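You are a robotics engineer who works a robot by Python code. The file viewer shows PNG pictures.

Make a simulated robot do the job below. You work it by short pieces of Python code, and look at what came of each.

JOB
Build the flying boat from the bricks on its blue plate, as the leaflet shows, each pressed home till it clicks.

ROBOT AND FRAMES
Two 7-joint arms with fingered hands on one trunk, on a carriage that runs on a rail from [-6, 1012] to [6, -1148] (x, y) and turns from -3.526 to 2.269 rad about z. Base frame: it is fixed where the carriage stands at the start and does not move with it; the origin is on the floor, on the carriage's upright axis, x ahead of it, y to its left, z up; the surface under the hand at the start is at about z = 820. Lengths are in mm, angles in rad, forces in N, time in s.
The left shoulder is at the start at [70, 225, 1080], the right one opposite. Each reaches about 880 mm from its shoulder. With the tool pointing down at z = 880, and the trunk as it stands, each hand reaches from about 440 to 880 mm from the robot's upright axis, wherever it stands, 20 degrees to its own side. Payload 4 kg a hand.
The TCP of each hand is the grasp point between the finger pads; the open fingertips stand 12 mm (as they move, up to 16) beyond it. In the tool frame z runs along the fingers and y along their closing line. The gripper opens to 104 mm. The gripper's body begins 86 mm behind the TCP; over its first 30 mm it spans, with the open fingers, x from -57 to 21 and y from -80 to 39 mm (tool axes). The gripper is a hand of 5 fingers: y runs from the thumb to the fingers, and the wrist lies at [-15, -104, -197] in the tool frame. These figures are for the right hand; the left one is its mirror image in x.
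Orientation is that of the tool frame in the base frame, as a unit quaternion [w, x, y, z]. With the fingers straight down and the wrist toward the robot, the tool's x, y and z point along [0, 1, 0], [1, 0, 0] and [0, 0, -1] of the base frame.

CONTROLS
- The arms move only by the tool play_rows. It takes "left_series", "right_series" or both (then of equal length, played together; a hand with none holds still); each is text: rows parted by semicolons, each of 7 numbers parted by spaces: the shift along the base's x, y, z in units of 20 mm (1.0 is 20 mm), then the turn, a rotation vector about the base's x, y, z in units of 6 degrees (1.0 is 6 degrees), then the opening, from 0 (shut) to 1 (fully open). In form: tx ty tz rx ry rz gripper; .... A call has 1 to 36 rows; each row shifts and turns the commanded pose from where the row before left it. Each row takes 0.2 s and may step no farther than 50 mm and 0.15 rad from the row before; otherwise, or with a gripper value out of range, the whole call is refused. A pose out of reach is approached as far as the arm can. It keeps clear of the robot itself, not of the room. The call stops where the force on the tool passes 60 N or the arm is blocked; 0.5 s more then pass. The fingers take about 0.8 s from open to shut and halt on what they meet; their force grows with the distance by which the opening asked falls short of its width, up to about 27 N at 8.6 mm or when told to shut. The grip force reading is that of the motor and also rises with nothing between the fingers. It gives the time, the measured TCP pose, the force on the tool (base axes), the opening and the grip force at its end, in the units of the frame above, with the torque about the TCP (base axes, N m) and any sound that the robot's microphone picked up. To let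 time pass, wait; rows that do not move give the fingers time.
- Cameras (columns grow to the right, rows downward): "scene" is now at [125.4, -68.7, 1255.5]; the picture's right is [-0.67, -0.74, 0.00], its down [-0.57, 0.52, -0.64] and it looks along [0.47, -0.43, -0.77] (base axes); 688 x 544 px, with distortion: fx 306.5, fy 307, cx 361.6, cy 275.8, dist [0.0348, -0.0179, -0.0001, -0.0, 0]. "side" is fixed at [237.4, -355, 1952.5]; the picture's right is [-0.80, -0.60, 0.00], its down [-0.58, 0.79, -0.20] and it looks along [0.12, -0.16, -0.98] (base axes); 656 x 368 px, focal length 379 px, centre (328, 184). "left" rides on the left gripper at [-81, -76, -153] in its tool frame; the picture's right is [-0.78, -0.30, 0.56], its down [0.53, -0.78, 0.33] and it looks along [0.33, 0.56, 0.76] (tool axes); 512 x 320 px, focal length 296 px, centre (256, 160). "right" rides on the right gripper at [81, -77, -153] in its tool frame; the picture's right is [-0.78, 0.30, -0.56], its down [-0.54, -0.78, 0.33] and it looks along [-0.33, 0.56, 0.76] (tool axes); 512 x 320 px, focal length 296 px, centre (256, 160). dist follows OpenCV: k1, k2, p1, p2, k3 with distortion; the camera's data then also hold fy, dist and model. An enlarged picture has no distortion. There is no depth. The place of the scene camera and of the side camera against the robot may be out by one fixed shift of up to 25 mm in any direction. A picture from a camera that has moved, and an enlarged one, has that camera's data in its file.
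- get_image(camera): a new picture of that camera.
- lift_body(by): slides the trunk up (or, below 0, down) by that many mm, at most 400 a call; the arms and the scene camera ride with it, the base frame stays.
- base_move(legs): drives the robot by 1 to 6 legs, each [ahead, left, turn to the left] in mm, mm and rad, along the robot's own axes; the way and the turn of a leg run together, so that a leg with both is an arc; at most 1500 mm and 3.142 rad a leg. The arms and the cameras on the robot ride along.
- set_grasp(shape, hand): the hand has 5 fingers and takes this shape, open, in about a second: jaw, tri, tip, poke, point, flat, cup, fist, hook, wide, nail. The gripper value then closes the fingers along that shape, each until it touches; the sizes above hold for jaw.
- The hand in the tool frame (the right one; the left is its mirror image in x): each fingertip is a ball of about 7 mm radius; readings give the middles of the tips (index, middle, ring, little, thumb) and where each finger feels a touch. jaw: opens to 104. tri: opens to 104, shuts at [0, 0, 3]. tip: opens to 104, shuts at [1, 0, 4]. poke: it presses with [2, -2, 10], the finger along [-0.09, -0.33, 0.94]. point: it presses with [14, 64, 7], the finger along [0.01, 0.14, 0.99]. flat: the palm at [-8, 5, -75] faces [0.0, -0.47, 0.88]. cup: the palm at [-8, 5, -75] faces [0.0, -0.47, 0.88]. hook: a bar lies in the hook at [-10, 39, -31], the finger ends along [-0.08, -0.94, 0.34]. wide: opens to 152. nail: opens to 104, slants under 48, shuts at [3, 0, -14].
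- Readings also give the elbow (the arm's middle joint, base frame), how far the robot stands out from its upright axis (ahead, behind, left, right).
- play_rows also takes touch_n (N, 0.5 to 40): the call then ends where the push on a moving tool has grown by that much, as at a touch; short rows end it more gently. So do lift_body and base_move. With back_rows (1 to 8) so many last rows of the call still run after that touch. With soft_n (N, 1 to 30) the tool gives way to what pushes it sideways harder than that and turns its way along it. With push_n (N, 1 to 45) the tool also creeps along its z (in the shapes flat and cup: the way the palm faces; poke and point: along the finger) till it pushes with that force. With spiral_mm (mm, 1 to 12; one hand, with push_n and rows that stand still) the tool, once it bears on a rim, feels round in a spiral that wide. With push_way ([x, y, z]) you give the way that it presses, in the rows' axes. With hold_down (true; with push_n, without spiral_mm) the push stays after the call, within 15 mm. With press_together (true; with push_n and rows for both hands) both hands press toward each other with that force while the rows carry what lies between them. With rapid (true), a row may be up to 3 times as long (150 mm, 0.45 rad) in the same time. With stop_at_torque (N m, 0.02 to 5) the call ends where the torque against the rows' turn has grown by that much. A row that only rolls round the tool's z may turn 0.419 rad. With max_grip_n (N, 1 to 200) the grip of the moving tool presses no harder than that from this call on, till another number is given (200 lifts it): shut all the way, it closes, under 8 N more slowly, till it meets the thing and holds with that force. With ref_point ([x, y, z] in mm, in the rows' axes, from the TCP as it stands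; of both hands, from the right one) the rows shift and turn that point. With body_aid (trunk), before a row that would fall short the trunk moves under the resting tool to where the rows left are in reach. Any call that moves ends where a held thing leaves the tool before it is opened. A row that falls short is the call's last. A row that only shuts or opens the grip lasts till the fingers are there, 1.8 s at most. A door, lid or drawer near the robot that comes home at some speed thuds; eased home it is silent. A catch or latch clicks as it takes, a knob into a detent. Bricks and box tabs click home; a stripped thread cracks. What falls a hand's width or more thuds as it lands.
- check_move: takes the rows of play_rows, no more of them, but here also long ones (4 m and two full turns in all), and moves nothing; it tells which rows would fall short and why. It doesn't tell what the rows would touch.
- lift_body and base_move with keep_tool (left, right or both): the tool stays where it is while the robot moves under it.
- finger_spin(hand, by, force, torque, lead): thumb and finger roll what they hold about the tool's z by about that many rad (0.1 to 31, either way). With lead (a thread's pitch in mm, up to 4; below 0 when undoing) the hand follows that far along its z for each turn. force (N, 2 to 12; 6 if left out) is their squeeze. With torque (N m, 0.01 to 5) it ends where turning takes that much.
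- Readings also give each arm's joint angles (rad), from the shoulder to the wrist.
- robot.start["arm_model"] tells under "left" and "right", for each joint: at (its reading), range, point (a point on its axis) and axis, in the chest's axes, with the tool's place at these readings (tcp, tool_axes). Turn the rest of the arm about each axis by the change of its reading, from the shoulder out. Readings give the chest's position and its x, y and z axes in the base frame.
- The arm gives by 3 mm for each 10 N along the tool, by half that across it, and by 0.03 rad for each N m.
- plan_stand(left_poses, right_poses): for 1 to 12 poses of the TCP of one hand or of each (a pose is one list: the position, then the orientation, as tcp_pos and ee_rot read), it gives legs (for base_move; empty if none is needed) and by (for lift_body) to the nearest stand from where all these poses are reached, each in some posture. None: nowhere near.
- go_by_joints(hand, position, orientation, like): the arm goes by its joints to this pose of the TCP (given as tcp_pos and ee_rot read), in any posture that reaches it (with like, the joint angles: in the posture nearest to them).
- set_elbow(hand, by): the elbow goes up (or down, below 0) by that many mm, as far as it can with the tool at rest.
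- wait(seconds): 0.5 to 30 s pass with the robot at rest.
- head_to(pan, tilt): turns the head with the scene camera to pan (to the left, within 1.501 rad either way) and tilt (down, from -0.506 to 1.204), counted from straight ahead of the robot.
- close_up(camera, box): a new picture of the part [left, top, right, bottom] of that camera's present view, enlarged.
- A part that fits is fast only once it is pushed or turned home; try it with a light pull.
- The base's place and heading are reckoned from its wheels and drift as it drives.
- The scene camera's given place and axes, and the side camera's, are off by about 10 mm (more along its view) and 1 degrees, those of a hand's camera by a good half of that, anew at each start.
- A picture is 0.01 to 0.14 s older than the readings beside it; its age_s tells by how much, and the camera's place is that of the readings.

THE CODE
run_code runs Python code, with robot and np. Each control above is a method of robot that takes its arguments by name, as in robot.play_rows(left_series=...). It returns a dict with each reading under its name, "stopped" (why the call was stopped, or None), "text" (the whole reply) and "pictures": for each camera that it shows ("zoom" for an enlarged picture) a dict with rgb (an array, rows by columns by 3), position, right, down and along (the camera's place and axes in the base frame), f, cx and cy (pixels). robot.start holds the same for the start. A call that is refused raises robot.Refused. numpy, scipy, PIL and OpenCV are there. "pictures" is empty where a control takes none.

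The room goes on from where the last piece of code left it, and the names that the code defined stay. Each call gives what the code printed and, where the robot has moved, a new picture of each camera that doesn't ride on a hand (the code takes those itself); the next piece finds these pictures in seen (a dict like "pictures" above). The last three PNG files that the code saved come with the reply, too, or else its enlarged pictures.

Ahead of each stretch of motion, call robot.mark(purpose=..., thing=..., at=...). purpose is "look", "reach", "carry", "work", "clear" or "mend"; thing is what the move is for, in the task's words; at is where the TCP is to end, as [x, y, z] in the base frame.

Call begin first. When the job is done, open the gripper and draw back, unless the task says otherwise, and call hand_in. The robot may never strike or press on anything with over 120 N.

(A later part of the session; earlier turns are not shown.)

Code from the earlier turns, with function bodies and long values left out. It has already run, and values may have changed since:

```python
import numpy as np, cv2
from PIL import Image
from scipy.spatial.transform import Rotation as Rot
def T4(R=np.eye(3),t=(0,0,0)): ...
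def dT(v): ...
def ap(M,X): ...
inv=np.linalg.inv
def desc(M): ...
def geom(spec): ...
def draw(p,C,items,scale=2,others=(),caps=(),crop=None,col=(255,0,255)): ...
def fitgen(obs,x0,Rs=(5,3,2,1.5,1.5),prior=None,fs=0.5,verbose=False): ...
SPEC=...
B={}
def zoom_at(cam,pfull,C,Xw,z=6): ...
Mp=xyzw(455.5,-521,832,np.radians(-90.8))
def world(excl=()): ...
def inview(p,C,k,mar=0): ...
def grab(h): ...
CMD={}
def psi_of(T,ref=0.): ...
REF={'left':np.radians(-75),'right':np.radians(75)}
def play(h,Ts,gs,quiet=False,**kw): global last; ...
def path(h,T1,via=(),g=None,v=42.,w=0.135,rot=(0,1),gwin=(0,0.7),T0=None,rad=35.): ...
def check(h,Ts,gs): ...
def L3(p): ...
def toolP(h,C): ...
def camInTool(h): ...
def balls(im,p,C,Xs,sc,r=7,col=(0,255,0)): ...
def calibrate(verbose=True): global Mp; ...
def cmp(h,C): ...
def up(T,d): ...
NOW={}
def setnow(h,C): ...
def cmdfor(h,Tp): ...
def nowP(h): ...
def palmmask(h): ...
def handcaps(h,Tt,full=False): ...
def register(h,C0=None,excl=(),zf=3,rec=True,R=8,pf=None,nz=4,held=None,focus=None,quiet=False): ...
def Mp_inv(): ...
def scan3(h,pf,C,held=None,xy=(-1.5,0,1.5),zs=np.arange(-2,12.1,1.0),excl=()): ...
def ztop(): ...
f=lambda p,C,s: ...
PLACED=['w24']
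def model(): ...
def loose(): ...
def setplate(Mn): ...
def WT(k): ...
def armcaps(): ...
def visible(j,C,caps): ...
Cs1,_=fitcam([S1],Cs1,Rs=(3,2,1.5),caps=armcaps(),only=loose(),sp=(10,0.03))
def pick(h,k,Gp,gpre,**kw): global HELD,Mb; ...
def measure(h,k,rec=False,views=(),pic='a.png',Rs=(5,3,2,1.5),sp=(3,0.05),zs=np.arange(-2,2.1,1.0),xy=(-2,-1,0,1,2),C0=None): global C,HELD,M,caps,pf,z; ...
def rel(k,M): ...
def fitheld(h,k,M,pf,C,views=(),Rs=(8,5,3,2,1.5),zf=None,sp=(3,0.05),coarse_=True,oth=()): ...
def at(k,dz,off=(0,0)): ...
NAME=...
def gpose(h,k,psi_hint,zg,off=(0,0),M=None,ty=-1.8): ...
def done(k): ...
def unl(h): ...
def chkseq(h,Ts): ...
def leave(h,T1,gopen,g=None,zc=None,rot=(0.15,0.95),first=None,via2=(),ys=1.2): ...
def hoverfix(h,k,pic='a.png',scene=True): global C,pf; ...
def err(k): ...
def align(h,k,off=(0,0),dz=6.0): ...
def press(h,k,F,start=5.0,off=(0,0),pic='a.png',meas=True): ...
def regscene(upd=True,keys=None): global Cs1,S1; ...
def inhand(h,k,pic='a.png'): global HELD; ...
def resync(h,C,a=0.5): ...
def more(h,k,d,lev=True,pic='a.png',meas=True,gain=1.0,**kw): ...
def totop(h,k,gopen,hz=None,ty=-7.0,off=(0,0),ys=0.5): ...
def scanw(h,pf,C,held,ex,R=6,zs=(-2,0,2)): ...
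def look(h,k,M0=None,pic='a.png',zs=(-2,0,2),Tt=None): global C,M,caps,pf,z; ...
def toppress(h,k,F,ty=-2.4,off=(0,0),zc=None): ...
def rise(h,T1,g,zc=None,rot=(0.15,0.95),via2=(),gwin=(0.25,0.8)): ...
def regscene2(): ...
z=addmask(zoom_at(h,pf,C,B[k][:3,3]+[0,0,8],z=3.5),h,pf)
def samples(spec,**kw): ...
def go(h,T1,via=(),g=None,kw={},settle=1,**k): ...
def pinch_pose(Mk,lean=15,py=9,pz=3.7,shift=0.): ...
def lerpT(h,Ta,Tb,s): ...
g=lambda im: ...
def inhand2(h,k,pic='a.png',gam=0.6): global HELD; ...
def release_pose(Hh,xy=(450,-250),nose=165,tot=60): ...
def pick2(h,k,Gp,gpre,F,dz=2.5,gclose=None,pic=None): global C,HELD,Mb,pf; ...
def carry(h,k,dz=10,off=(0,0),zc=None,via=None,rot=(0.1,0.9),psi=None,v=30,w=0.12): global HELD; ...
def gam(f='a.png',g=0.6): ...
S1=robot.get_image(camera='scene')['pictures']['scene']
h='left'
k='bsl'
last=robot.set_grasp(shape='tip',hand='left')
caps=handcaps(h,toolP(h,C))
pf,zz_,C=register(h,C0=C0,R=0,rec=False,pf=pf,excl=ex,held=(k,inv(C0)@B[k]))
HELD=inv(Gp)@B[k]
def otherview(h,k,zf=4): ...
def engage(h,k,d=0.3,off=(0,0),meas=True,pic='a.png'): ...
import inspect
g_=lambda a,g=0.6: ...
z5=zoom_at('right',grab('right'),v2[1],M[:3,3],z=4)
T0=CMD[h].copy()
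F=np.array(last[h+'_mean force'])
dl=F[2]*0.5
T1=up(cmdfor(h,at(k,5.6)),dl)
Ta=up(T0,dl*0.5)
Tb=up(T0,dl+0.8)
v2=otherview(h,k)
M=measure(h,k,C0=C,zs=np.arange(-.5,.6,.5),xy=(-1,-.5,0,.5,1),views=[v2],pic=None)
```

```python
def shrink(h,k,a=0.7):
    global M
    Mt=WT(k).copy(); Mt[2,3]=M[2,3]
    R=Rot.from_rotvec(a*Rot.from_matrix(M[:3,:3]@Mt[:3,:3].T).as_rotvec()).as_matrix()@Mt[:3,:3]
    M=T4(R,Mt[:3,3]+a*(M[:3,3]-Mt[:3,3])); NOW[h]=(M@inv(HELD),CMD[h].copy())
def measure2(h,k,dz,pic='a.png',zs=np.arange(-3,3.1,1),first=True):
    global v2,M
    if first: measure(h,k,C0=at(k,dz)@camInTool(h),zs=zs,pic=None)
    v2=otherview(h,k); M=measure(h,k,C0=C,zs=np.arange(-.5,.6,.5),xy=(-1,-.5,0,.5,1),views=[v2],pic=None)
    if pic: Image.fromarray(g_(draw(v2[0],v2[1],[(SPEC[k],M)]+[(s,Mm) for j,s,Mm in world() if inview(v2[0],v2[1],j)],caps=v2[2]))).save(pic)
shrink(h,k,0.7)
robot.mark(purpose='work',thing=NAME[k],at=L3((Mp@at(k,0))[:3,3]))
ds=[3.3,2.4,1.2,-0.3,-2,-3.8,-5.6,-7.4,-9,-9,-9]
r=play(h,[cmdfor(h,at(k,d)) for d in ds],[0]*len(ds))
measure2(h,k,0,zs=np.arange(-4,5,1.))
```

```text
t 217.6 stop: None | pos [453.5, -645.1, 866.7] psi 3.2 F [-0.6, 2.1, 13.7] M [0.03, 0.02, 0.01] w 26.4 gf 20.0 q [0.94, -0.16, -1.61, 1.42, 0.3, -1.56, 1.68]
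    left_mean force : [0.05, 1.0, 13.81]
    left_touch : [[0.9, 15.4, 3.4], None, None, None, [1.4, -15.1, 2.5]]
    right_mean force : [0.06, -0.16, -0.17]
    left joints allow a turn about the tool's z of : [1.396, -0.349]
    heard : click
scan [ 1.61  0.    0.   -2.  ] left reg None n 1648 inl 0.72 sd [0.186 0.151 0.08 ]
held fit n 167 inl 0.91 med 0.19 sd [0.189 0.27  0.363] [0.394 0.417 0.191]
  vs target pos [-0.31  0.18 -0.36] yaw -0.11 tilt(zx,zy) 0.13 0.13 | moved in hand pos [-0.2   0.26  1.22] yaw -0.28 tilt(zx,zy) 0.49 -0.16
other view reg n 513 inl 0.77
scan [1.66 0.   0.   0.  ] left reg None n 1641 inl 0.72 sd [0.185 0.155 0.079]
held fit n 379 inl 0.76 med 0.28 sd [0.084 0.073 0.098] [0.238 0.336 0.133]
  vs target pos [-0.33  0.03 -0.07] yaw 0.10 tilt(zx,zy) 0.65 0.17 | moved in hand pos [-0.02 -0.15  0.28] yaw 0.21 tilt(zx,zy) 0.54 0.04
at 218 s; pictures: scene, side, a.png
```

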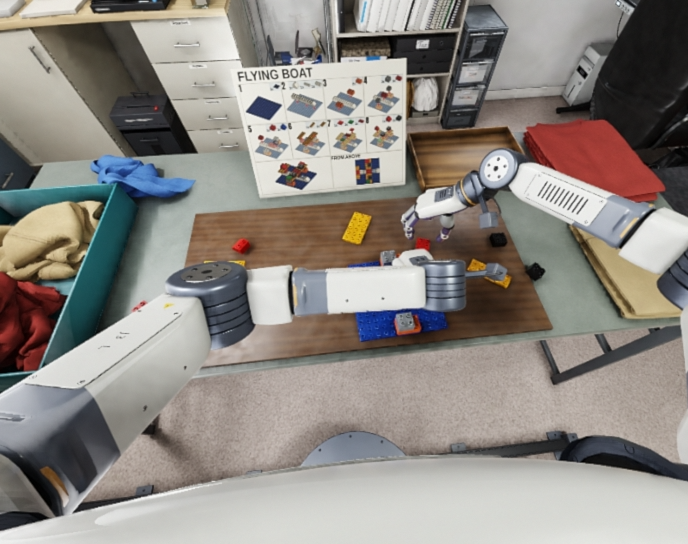

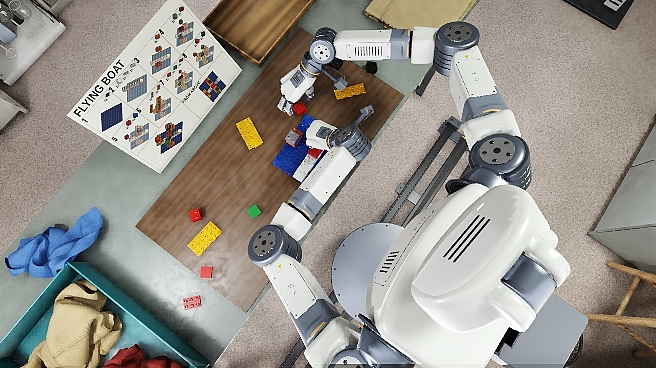

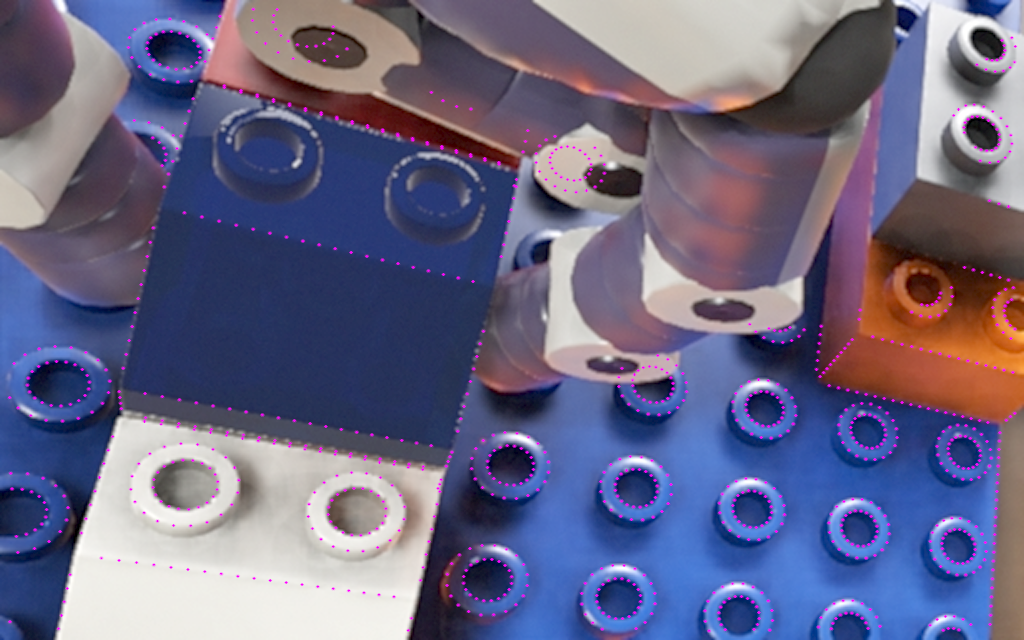

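```python
done('bsl'); print(desc(B['pl']))
T0=CMD[h].copy(); Ta=up(T0,unl(h)); D=Mp@inv(B['pl'])@inv(Mp); T1=D@Ta
robot.mark(purpose='mend',thing='blue plate',at=L3(T1[:3,3]))
ss=[0.5-0.5*np.cos(np.pi*i/9) for i in range(1,10)]
rv=Rot.from_matrix(D[:3,:3]).as_rotvec()
Ts=[T4(T0[:3,:3],(T0[:3,3]+Ta[:3,3])/2),Ta]+[T4(Rot.from_rotvec(rv*s).as_matrix()@Ta[:3,:3],Ta[:3,3]+s*(T1[:3,3]-Ta[:3,3])) for s in ss]+[T1]
print(T1[:3,3]-Ta[:3,3],np.degrees(rv),check(h,Ts,[0]*len(Ts)))
r=play(h,Ts,[0]*len(Ts))
setplate(np.eye(4)); NOW.pop(h,None)
zp=regscene()
```

```text
pos [84.96 -4.55  0.  ] yaw 4.06 tilt(zx,zy) 0.00 0.00
[ 2.561 84.848  0.189] [-0.     0.009 -4.061] True
t 220.1 stop: None | pos [454.8, -560.1, 867.1] psi -0.5 F [0.1, -2.0, 4.0] M [0.02, -0.01, 0.04] w 25.8 gf 20.4 q [0.96, 0.11, -1.62, 1.71, 0.31, -1.54, 1.64]
    left_touch : [[0.0, 16.0, 2.9], None, None, None, [-1.2, -16.1, 1.8]]
    left joints allow a turn about the tool's z of : [1.396, -1.745]
scene cam [ -23.923 -320.615  629.636] plate pos [ 3.26 -5.27  0.  ] yaw 3.13 tilt(zx,zy)  n 3774 inl 0.82
at 220 s; pictures: scene, side, 872_zoom.png, 873_zoom.png, 874_zoom.png
```

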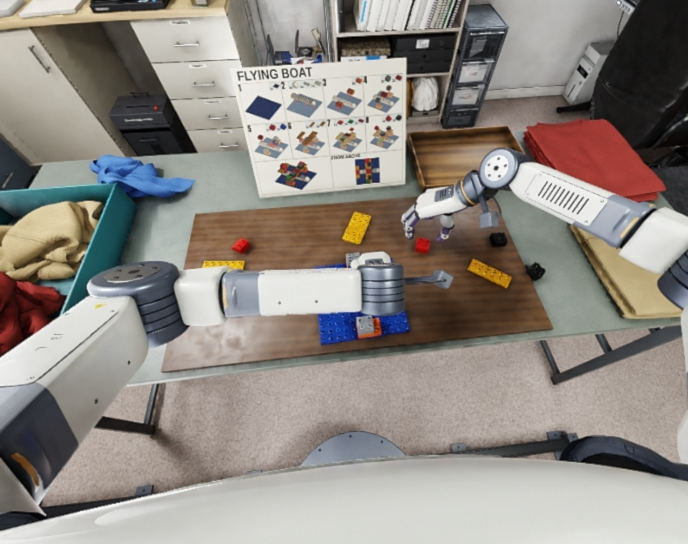

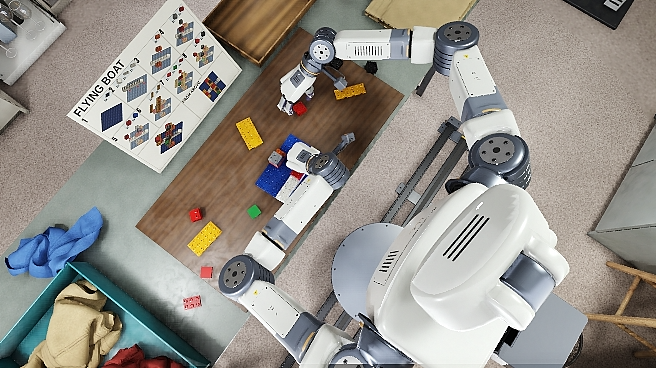

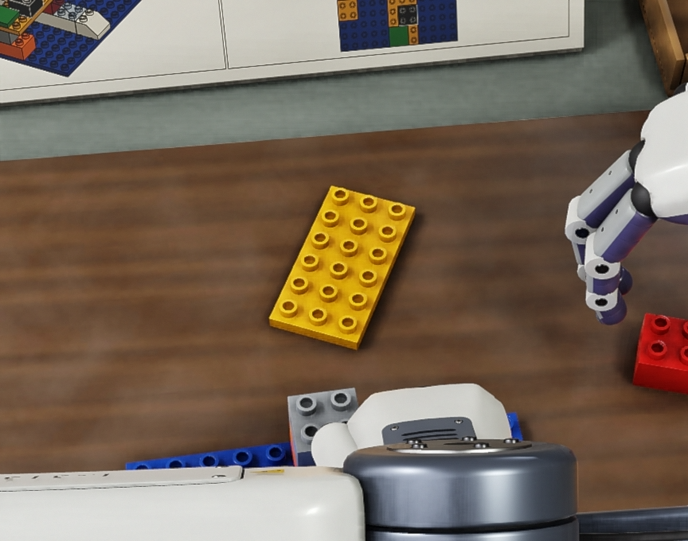

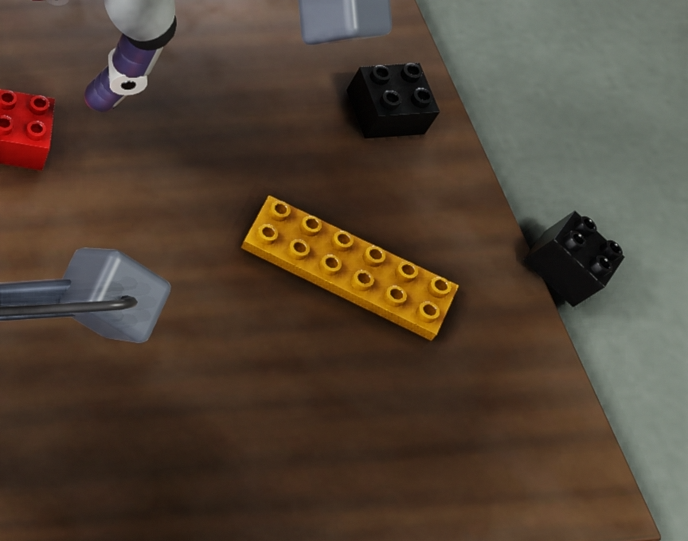

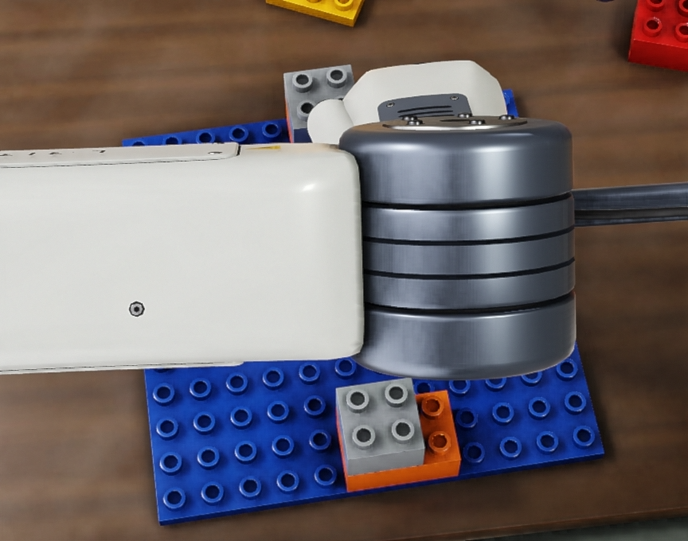

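```python
h='left'
Gp=gpose('left','yA',-5,11.6); T1=up(Mp@Gp,42); print(T1[:3,3],np.degrees(psi_of(T1,REF[h])))
robot.mark(purpose='clear',thing='blue slope',at=L3(T1[:3,3]))
r=leave(h,T1,0.44,g=0.7)
zp=regscene()
h='right'; k='r22'
hoverfix(h,k,scene=False)
```

```text
[ 559.062 -198.824  885.88 ] -5.228568948146675
t 223.9 stop: None | pos [558.9, -198.9, 888.8] psi -4.9 F [-0.1, 0.1, 0.5] M [-0.01, 0.01, 0.02] w 69.7 gf 0.1 q [1.08, 1.01, -1.54, 1.82, 0.63, -0.86, 1.06]
    left joints allow a turn about the tool's z of : [0.524, -2.443]
scene cam [ -25.551 -320.186  629.078] plate pos [ 1.34 -3.93  0.  ] yaw 3.93 tilt(zx,zy)  n 5777 inl 0.81
right reg (0, 3, 1.71, 1.04) n 2161 inl 0.71 sd [0.113 0.146 0.065]
vision-cmd [-1.118  2.156 -0.196] [ 0.329 -0.055 -0.052] reading-cmd [-1.724  3.165  0.903]
brick refit [-0.022 -0.091] 0.81 inl 0.81
tool in brick pos [-0.55 -1.51 52.83] yaw -90.85 tilt(zx,zy) -0.34 -0.04
at 224 s; pictures: scene, side, a.png
```

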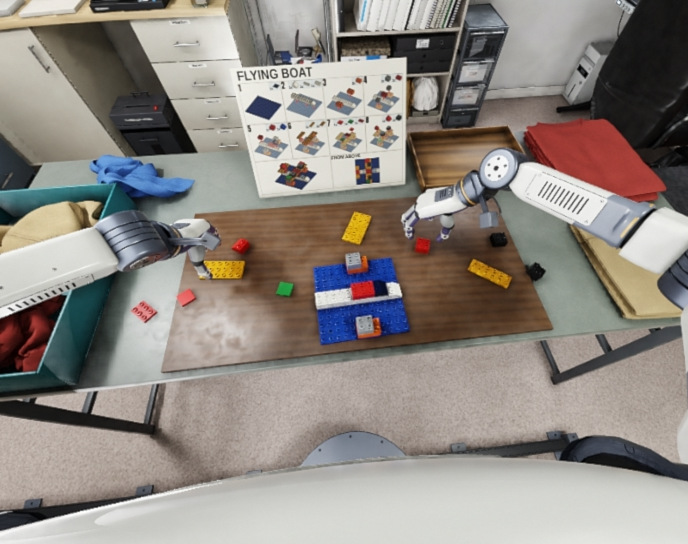

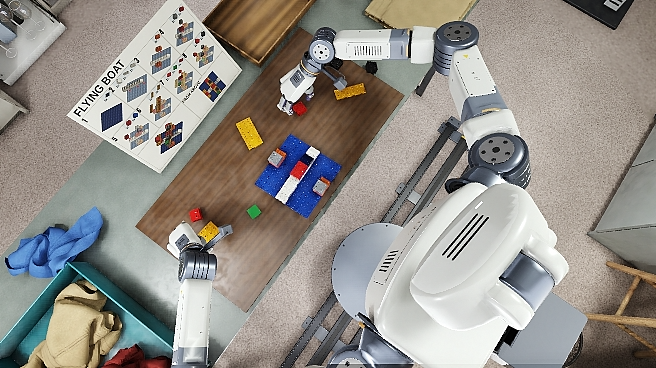

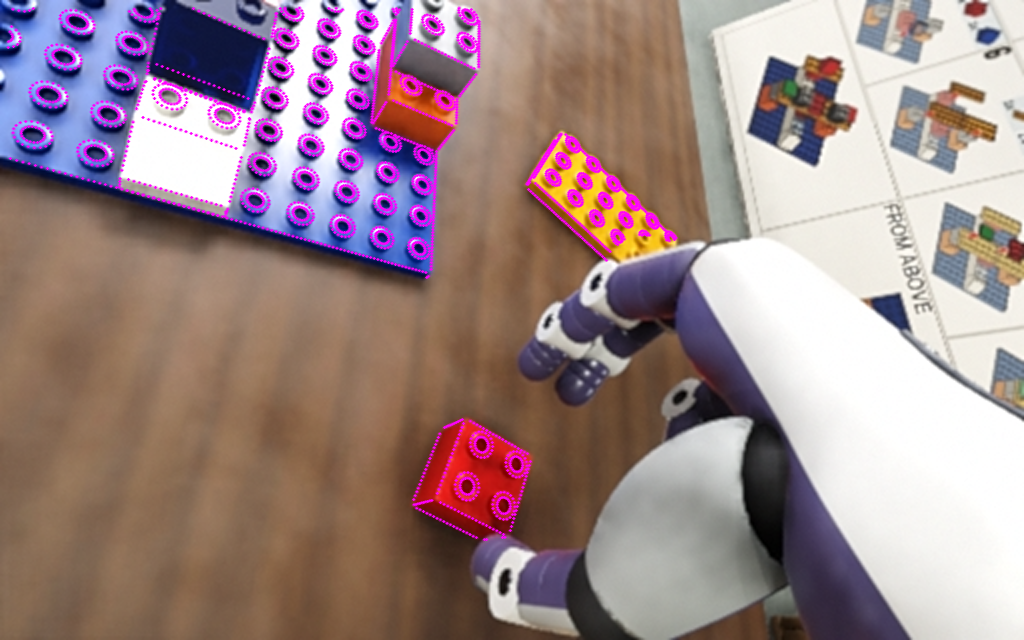

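```python
resync(h,C)
Gp=gpose(h,k,72,13.8,ty=-1.4)
robot.mark(purpose='reach',thing=NAME[k],at=L3((Mp@Gp)[:3,3]))
r=pick(h,k,Gp,0.46,max_grip_n=19)
inhand(h,k); print('tips in part',ap(inv(HELD),np.array(last[h+'_fingertips'])[[0,1,4]]).round(1).tolist())
print(ztop(), (Mp@WT(k))[:3,3])
```

```text
t 226.6 stop: None | pos [576.3, -691.0, 846.6] psi 72.1 F [0.3, 0.2, 0.9] M [-0.01, 0.0, 0.0] w 29.8 gf 18.7 q [0.92, 0.81, -1.25, 1.3, 1.76, -0.9, -1.05]
    left_mean force : [-0.4, -0.14, 0.0]
    right_mean force : [0.11, 0.05, 0.22]
    right_touch : [[8.7, 16.3, 3.2], [-7.9, 17.3, 3.1], None, None, [0.6, -14.3, 1.7]]
    right joints allow a turn about the tool's z of : [3.84, -2.094]
[[9.4, 22.1, 3.0], [-7.8, 21.8, 3.6], [0.0, -19.1, 2.0]]
held fit n 395 inl 0.77 med 0.34 sd [0.18  0.154 0.246] [0.173 0.226 0.143]
  moved in hand pos [-0.51  0.33 -0.27] yaw 1.02 tilt(zx,zy) 0.30 -0.00 | tool in brick [ 1.829 -0.357 14.076]
tips in part [[-20.4, -9.4, 11.0], [-19.8, 7.8, 10.4], [20.9, -0.7, 12.2]]
880.4272280576906 [ 449.407 -434.594  857.184]
at 227 s; pictures: scene, side, a.png
```

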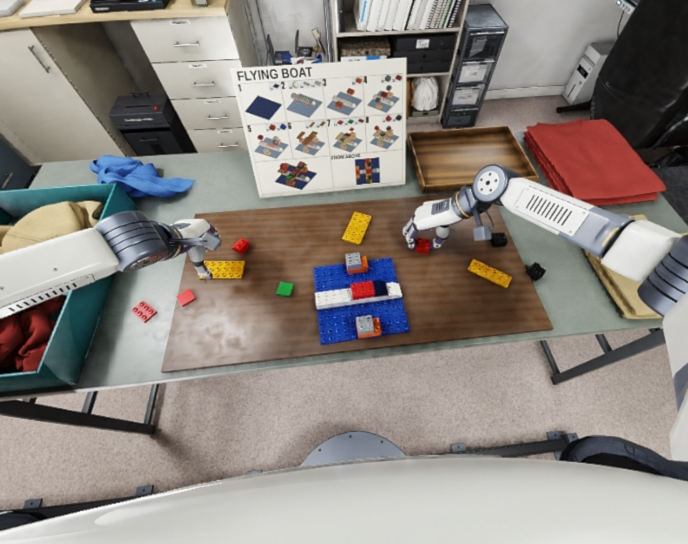

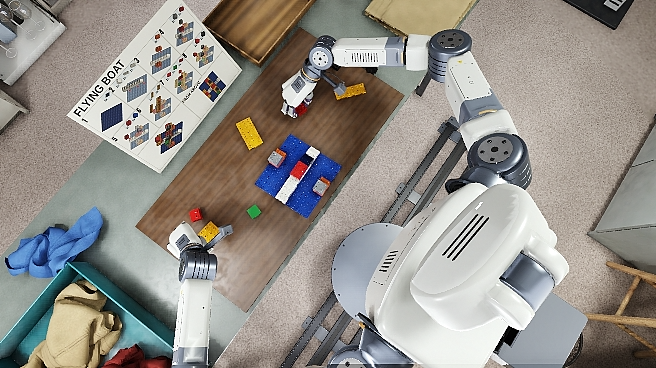

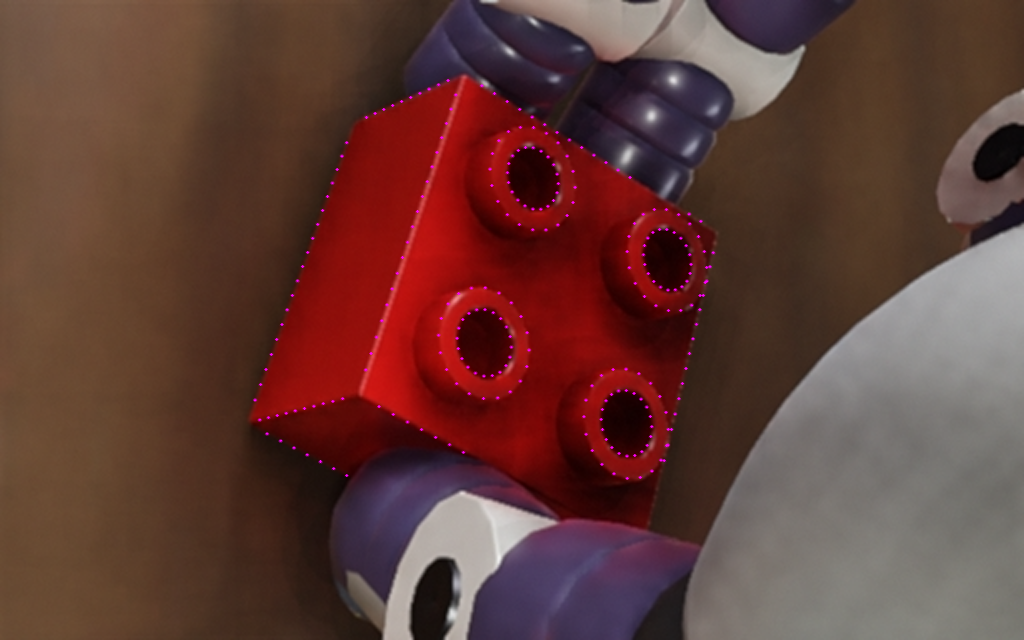

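```python
r=carry(h,k,dz=8,zc=920,psi=0)
M=measure(h,k); M=measure(h,k,C0=C,zs=np.arange(-.5,.6,.5),xy=(-1,-.5,0,.5,1))
```

```text
psi 72 -> 2
t 230.4 stop: None | pos [446.7, -434.6, 881.2] psi 2.1 F [0.4, -0.7, 0.3] M [-0.02, -0.02, 0.01] w 28.9 gf 19.2 q [0.78, 0.31, -1.41, 1.93, 0.18, -1.63, 1.4]
    right_touch : [[8.3, 17.7, 3.3], [-8.2, 16.8, 2.8], None, None, [1.4, -14.2, 2.1]]
    right joints allow a turn about the tool's z of : [0.524, -4.363]
[[7.9, 22.0, 2.8], [-7.8, 21.8, 3.6], [0.9, -18.8, 2.2]]
scan [ 1.67  1.   -1.    0.  ] right reg None n 485 inl 0.85 sd [0.789 0.41  0.175]
held fit n 382 inl 0.66 med 0.41 sd [0.184 0.216 0.276] [0.323 0.178 0.172]
  vs target pos [ 0.93 -0.5   7.69] yaw -0.56 tilt(zx,zy) 0.54 -0.87 | moved in hand pos [ 1.06  1.19 -2.11] yaw -0.59 tilt(zx,zy) 0.55 -0.68
scan [ 1.69  0.5   0.5  -0.5 ] right reg None n 488 inl 0.86 sd [0.79  0.414 0.176]
held fit n 382 inl 0.68 med 0.38 sd [0.166 0.206 0.258] [0.323 0.175 0.199]
  vs target pos [ 1.04 -0.56  7.62] yaw -0.71 tilt(zx,zy) 0.41 -0.56 | moved in hand pos [ 0.1  -0.06 -0.08] yaw -0.16 tilt(zx,zy) -0.16 0.31
at 230 s; pictures: scene, side, a.png
```

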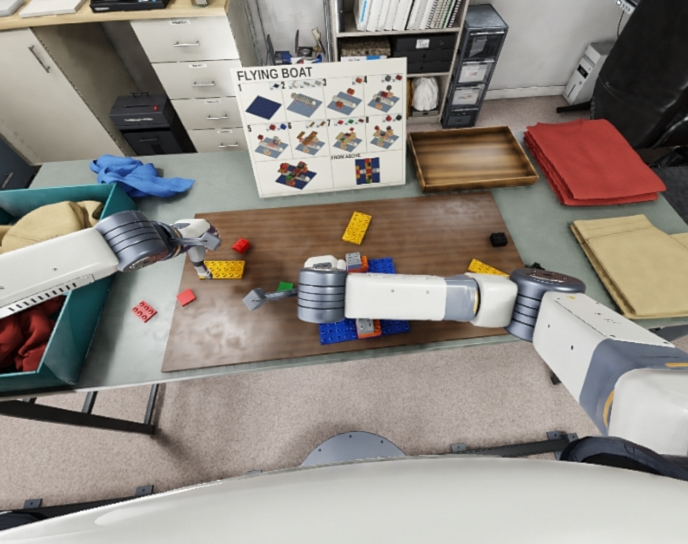

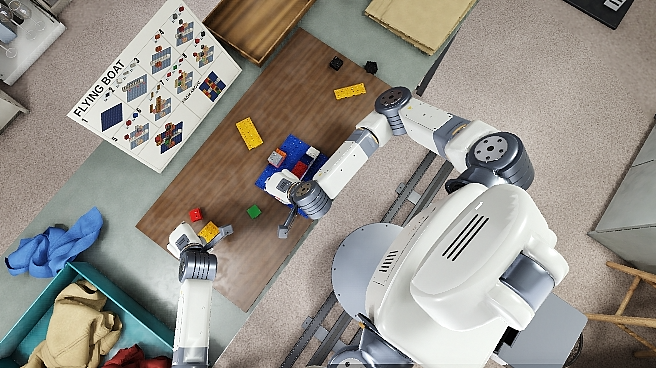

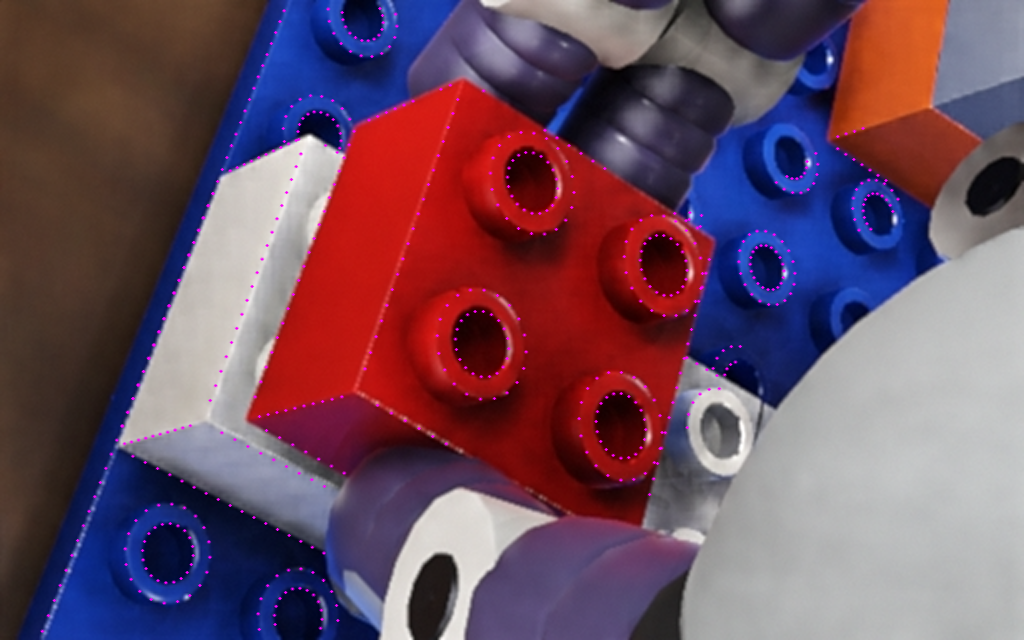

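```python
print(HELD[:3,3], 'tips in part',ap(inv(HELD),np.array(last[h+'_fingertips'])[[0,1,4]]).round(1).tolist())
cam=camInTool(h)[:3,3]; d=HELD[:3,3]-cam; d/=np.linalg.norm(d); print('view dir',d)
def touchmid(h):
    t=last[h+'_touch']; f=[x for x in t[:4] if x is not None]; return (np.mean([x[1] for x in f])+t[4][1])/2
def tipmid(h):
    t=np.array(last[h+'_fingertips']); n=[i for i in range(4) if last[h+'_touch'][i] is not None]; return (t[n,1].mean()+t[4,1])/2
print(touchmid(h),tipmid(h))
zz=zoom_at('scene',S1,Cs1,M[:3,3],z=6); Image.fromarray(g_(zz['rgb'],0.8)).save('b.png')
```

```text
[-1.458  3.07  16.255] tips in part [[-9.4, 19.1, 13.2], [6.3, 18.8, 12.5], [-2.6, -21.7, 14.3]]
view dir [-0.44   0.366  0.82 ]
1.5250000000000004 1.549999999999999
at 230 s; pictures: b.png
```

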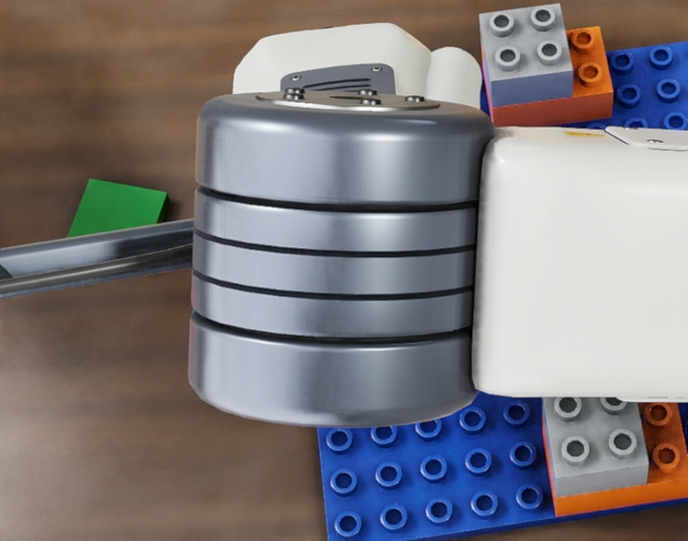

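```python
Tt=toolP(h,C); dv=Tt[:3,:3]@d; oth=[(SPEC[j],B[j]) for j in PLACED]
e1=np.cross(dv,[0,0,1.]); e1/=np.linalg.norm(e1); e2=np.cross(dv,e1)
res={}
for s in (1,0,-1,-2,-3,-4):
    def mk(x): 
        Mm=M@dT([0,0,0,x[2],x[3],x[4]]); Mm[:3,3]+=dv*s+e1*x[0]+e2*x[1]; return Mm
    x,i=fitgen(lambda x:[(z,C,SPEC[k],mk(x),oth,caps,dict(step=0.8,nc=24))],np.zeros(5),Rs=(4,2,1.5),prior=lambda x:np.r_[x[:2]/3,x[2:]/0.05])
    res[s]=mk(x); print(s,'inl %.2f med %.2f'%(i['inl'],i['med']),desc(rel(k,mk(x))),(inv(Tt)@mk(x))[:3,3])
Image.fromarray(draw(z,C,[(SPEC[k],res[-3])],caps=caps)).save('a.png')
```

```text
1 inl 0.65 med 0.33 pos [1.42 0.21 6.94] yaw -0.23 tilt(zx,zy) 0.39 -1.59 [-1.831  3.844 16.93 ]
0 inl 0.66 med 0.38 pos [ 0.98 -0.44  7.63] yaw -0.54 tilt(zx,zy) 0.54 -0.84 [-1.398  3.182 16.238]
-1 inl 0.65 med 0.40 pos [ 0.46 -0.9   8.37] yaw -0.64 tilt(zx,zy) 0.83 -0.64 [-0.891  2.712 15.5  ]
-2 inl 0.63 med 0.46 pos [ 0.23 -1.45  9.22] yaw -1.12 tilt(zx,zy) -0.41 -0.28 [-0.661  2.159 14.65 ]
-3 inl 0.60 med 0.38 pos [-0.33 -1.94  9.92] yaw -1.23 tilt(zx,zy) -0.09 0.09 [-0.109  1.656 13.952]
-4 inl 0.58 med 0.41 pos [-0.92 -2.46 10.6 ] yaw -1.33 tilt(zx,zy) 0.34 0.52 [ 0.463  1.128 13.275]
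at 230 s; pictures: a.png
```

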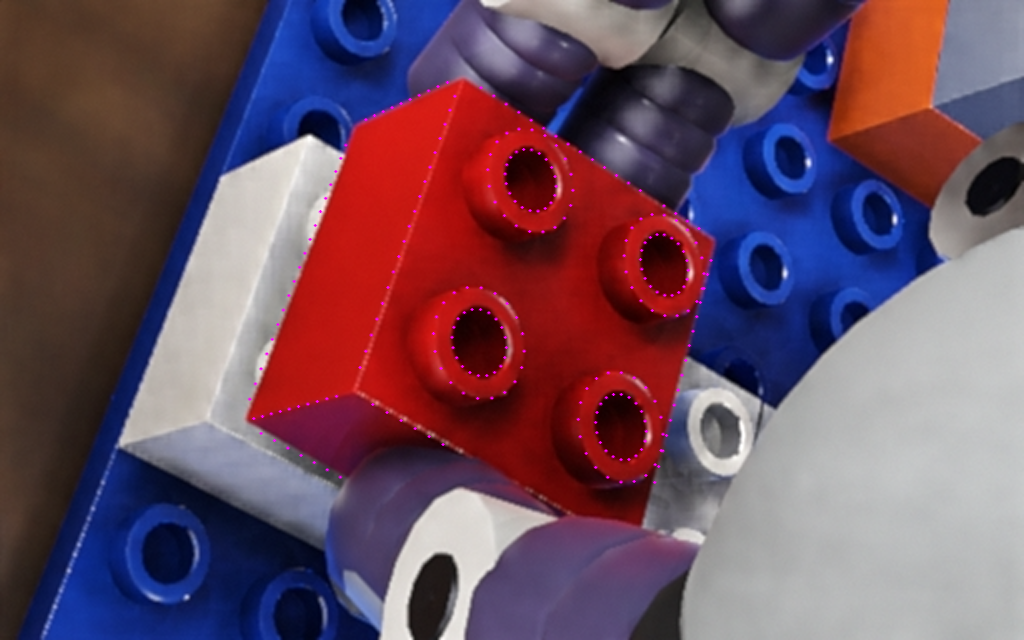

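```python
def anchor(h,k,y0,z0=None,wz=0.4,pic='a.png',Rs=(4,2,1.5)):
    """refit the held part at the depth that the grip gives"""
    global M,HELD
    Tt=toolP(h,C); d=(inv(Tt)@M)[:3,3]-camInTool(h)[:3,3]; d/=np.linalg.norm(d); dv=Tt[:3,:3]@d; oth=[(SPEC[j],B[j]) for j in PLACED]
    e1=np.cross(dv,[0,0,1.]); e1/=np.linalg.norm(e1); e2=np.cross(dv,e1); st=0
    for it in range(3):
        H=inv(Tt)@M; s=(y0-H[1,3])/0.48
        if z0 is not None: s=(1-wz)*s+wz*(z0-H[2,3])/0.78
        M0=M.copy(); st+=s
        def mk(x):
            Mm=M0@dT([0,0,0,x[2],x[3],x[4]]); Mm[:3,3]+=dv*s+e1*x[0]+e2*x[1]; return Mm
        x,i=fitgen(lambda x:[(z,C,SPEC[k],mk(x),oth,caps,dict(step=0.8,nc=24))],np.zeros(5),Rs=Rs,prior=lambda x:np.r_[x[:2]/3,x[2:]/0.02]); M=mk(x)
    HELD=inv(Tt)@M; print('anchored by %.1f'%st,'inl %.2f'%i['inl'],'vs target',desc(rel(k,M)),'held',HELD[:3,3])
    if pic: Image.fromarray(draw(z,C,[(SPEC[k],M)]+[(s_,Mm) for j,s_,Mm in world() if inview(z,C,j) and j!=k],caps=caps)).save(pic)
anchor(h,k,1.85,14.1)
shrink(h,k,0.8)
robot.mark(purpose='carry',thing=NAME[k],at=L3((Mp@at(k,0))[:3,3]))
r=play(h,[cmdfor(h,at(k,x)) for x in (7.5,5.8,5.3,5.3)],[0]*4)
M=measure(h,k,pic=None); M=measure(h,k,C0=C,zs=np.arange(-.5,.6,.5),xy=(-1,-.5,0,.5,1),pic=None); anchor(h,k,touchmid(h)+0.35,14.1)
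```

```text
anchored by -2.7 inl 0.60 vs target pos [-0.15 -1.78  9.71] yaw -1.16 tilt(zx,zy) -0.23 -0.03 held [-0.292  1.822 14.166]
t 231.3 stop: None | pos [447.4, -434.5, 875.3] psi 2.8 F [0.3, 0.1, -0.3] M [-0.01, -0.03, -0.02] w 28.9 gf 18.2 q [0.77, 0.32, -1.41, 1.92, 0.18, -1.6, 1.4]
    right_touch : [[7.8, 16.8, 3.2], [-8.4, 16.9, 2.8], None, None, [0.7, -14.6, 2.7]]
    right joints allow a turn about the tool's z of : [1.571, -4.363]
scan [ 1.72  1.    1.   -2.  ] right reg None n 454 inl 0.88 sd [0.679 0.433 0.179]
held fit n 387 inl 0.73 med 0.31 sd [0.142 0.151 0.23 ] [0.208 0.163 0.127]
  vs target pos [0.99 0.74 3.66] yaw -0.30 tilt(zx,zy) -0.82 -0.45 | moved in hand pos [ 0.81  0.65 -1.02] yaw 0.09 tilt(zx,zy) -0.54 -0.44
scan [ 1.74  0.5   0.5  -0.5 ] right reg None n 455 inl 0.88 sd [0.644 0.429 0.177]
held fit n 386 inl 0.70 med 0.32 sd [0.146 0.152 0.235] [0.203 0.161 0.129]
  vs target pos [0.89 0.65 3.88] yaw -0.29 tilt(zx,zy) -0.82 -0.44 | moved in hand pos [-0.11 -0.09  0.24] yaw 0.01 tilt(zx,zy) -0.01 0.00
anchored by -1.7 inl 0.62 vs target pos [ 0.01 -0.1   5.09] yaw -0.39 tilt(zx,zy) -0.37 -0.05 held [-0.123  1.624 13.738]
at 231 s; pictures: scene, side, a.png
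```

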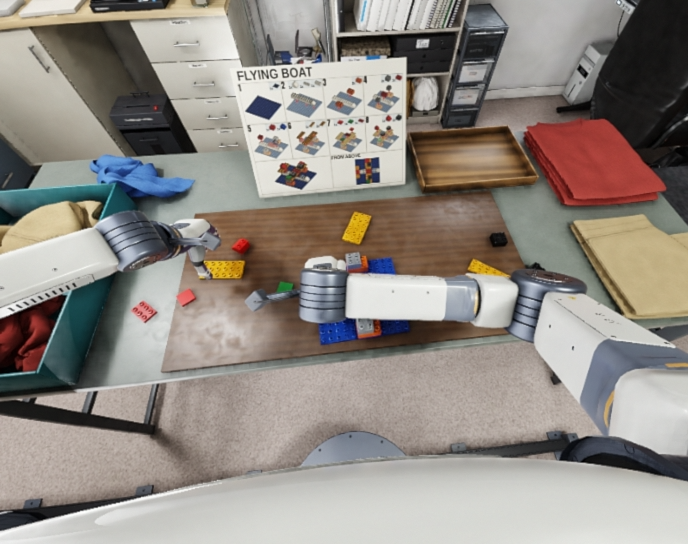

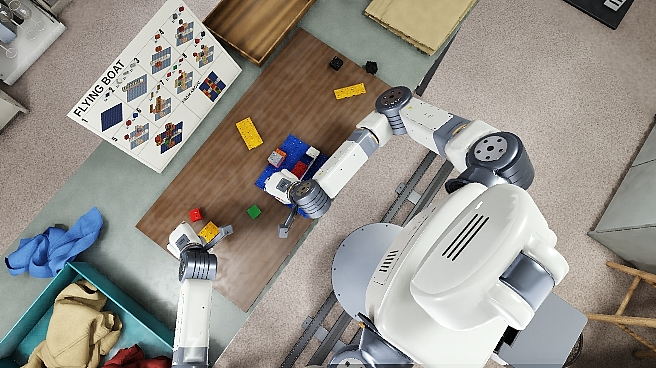

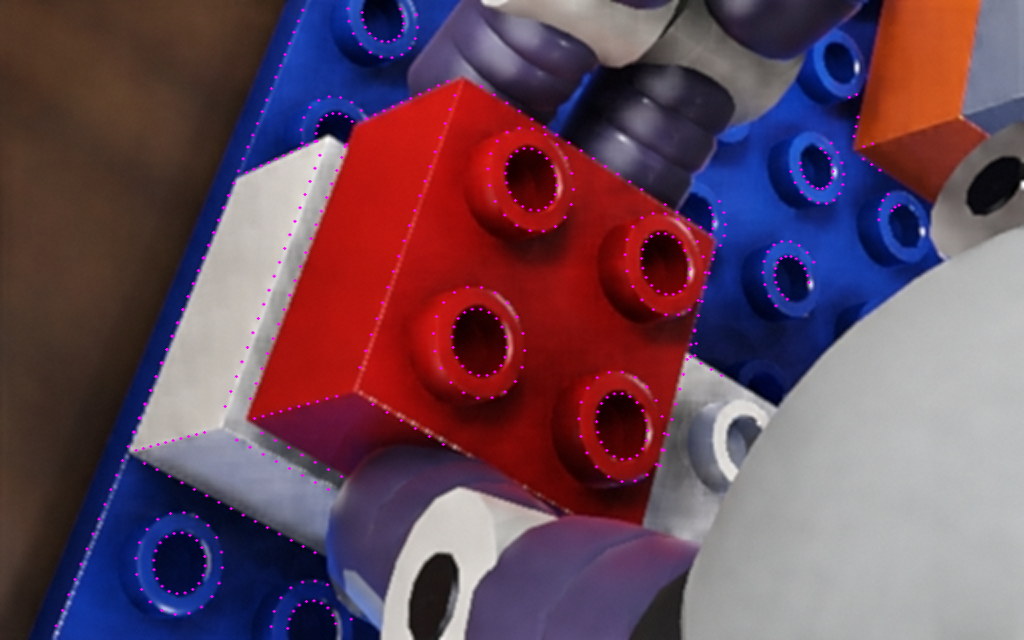

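```python
shrink(h,k,0.7)
r=press(h,k,18,start=4.6,off=(-0.15,-0.1))
```

```text
t 233.8 stop: None | pos [447.6, -434.2, 869.7] psi 3.3 F [-1.2, -2.0, 17.0] M [-0.04, 0.01, -0.02] w 29.4 gf 19.6 q [0.76, 0.32, -1.41, 1.91, 0.17, -1.56, 1.4]
    left_mean force : [0.5, -0.16, -0.06]
    right_mean force : [-1.64, -2.02, 15.87]
    right_touch : [[8.8, 17.8, 2.4], [-8.6, 16.8, 2.1], None, None, [-0.1, -14.4, 1.6]]
    right joints allow a turn about the tool's z of : [0.698, -4.189]
    heard : click
[[7.9, 22.0, 2.8], [-8.9, 22.7, 3.1], [-0.1, -18.4, 1.6]]
scan [ 1.71 -1.    0.    0.  ] right reg None n 393 inl 0.89 sd [0.782 0.467 0.19 ]
held fit n 395 inl 0.69 med 0.38 sd [0.214 0.196 0.307] [0.217 0.208 0.134]
  vs target pos [ 0.6   0.73 -0.57] yaw 0.31 tilt(zx,zy) -0.82 -0.47 | moved in hand pos [1.33 0.43 0.39] yaw 0.31 tilt(zx,zy) -1.49 -0.15
at 234 s; pictures: scene, side, a.png
```

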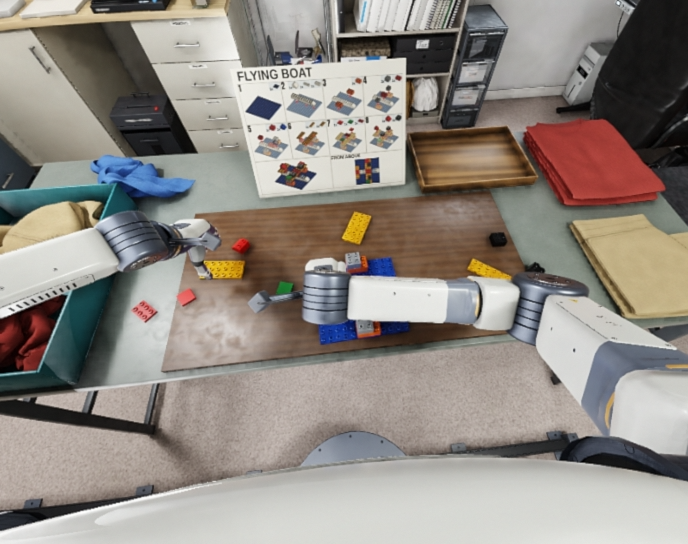

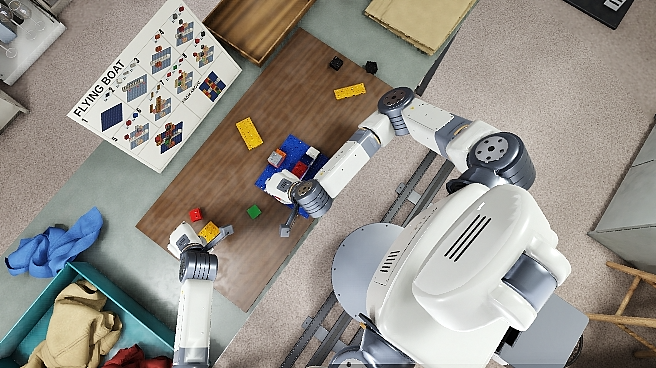

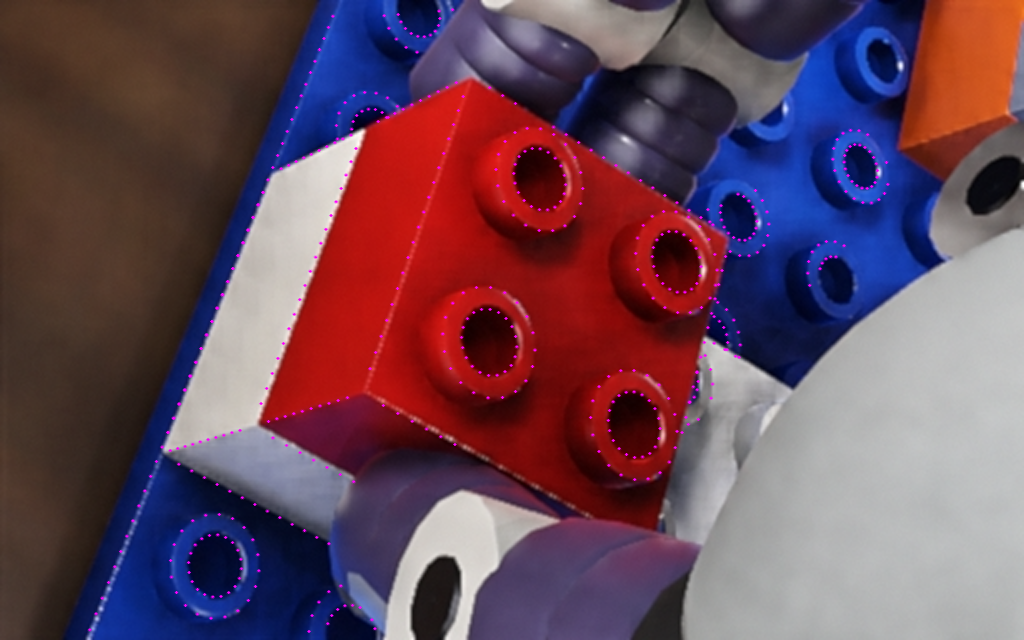

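```python
done('r22'); k='y26'
Gp=gpose(h,k,-39,11.6); T1=up(Mp@Gp,38); print(T1[:3,3],np.degrees(psi_of(T1,REF[h])),SPEC[k],geom(SPEC[k]))
robot.mark(purpose='clear',thing=NAME['r22'],at=L3(T1[:3,3]))
r=leave(h,T1,0.46,g=0.46)
hoverfix(h,k); print(np.array(last[h+'_fingertips']))
```

```text
[ 485.112 -830.56   880.581] -38.73182609955368 (6, 2, 'plate') (47.8, 15.8, 6.2, [(-47.8, 0), (47.8, 0), (47.8, 6.2), (-47.8, 6.2)], [(-40.0, -8.0), (-40.0, 8.0), (-24.0, -8.0), (-24.0, 8.0), (-8.0, -8.0), (-8.0, 8.0), (8.0, -8.0), (8.0, 8.0), (24.0, -8.0), (24.0, 8.0), (40.0, -8.0), (40.0, 8.0)])
t 237.9 stop: None | pos [483.1, -827.8, 880.8] psi -38.6 F [-0.6, 0.5, 0.4] M [0.02, 0.0, -0.02] w 46.9 gf 0.0 q [0.6, 1.16, -1.08, 2.02, 0.4, -1.35, 1.65]
    right joints allow a turn about the tool's z of : [1.571, -1.047]
scene cam [ -25.754 -321.442  627.657] plate pos [ 0.8 -4.2  0. ] yaw 3.96 tilt(zx,zy) 0.0 n 5614 inl 0.81
right reg (1, -2, 1.7, 0.91) n 887 inl 0.81 sd [0.5   0.311 0.138]
vision-cmd [-1.971  1.266 -0.201] [-0.009  0.15   0.042] reading-cmd [-2.012  2.76   0.219]
brick refit [-0.004  0.011] 0.01 inl 0.91
tool in brick pos [ 0.24 -4.14 49.34] yaw -179.97 tilt(zx,zy) 0.09 -0.11
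[[  8.8  31.5   3.7]
 [ -9.4  30.5   3.9]
 [-25.6  -7.2 -55.8]
 [-35.7  -7.8 -61.4]
 [  0.6 -32.    2.7]]
at 238 s; pictures: scene, side, a.png
```

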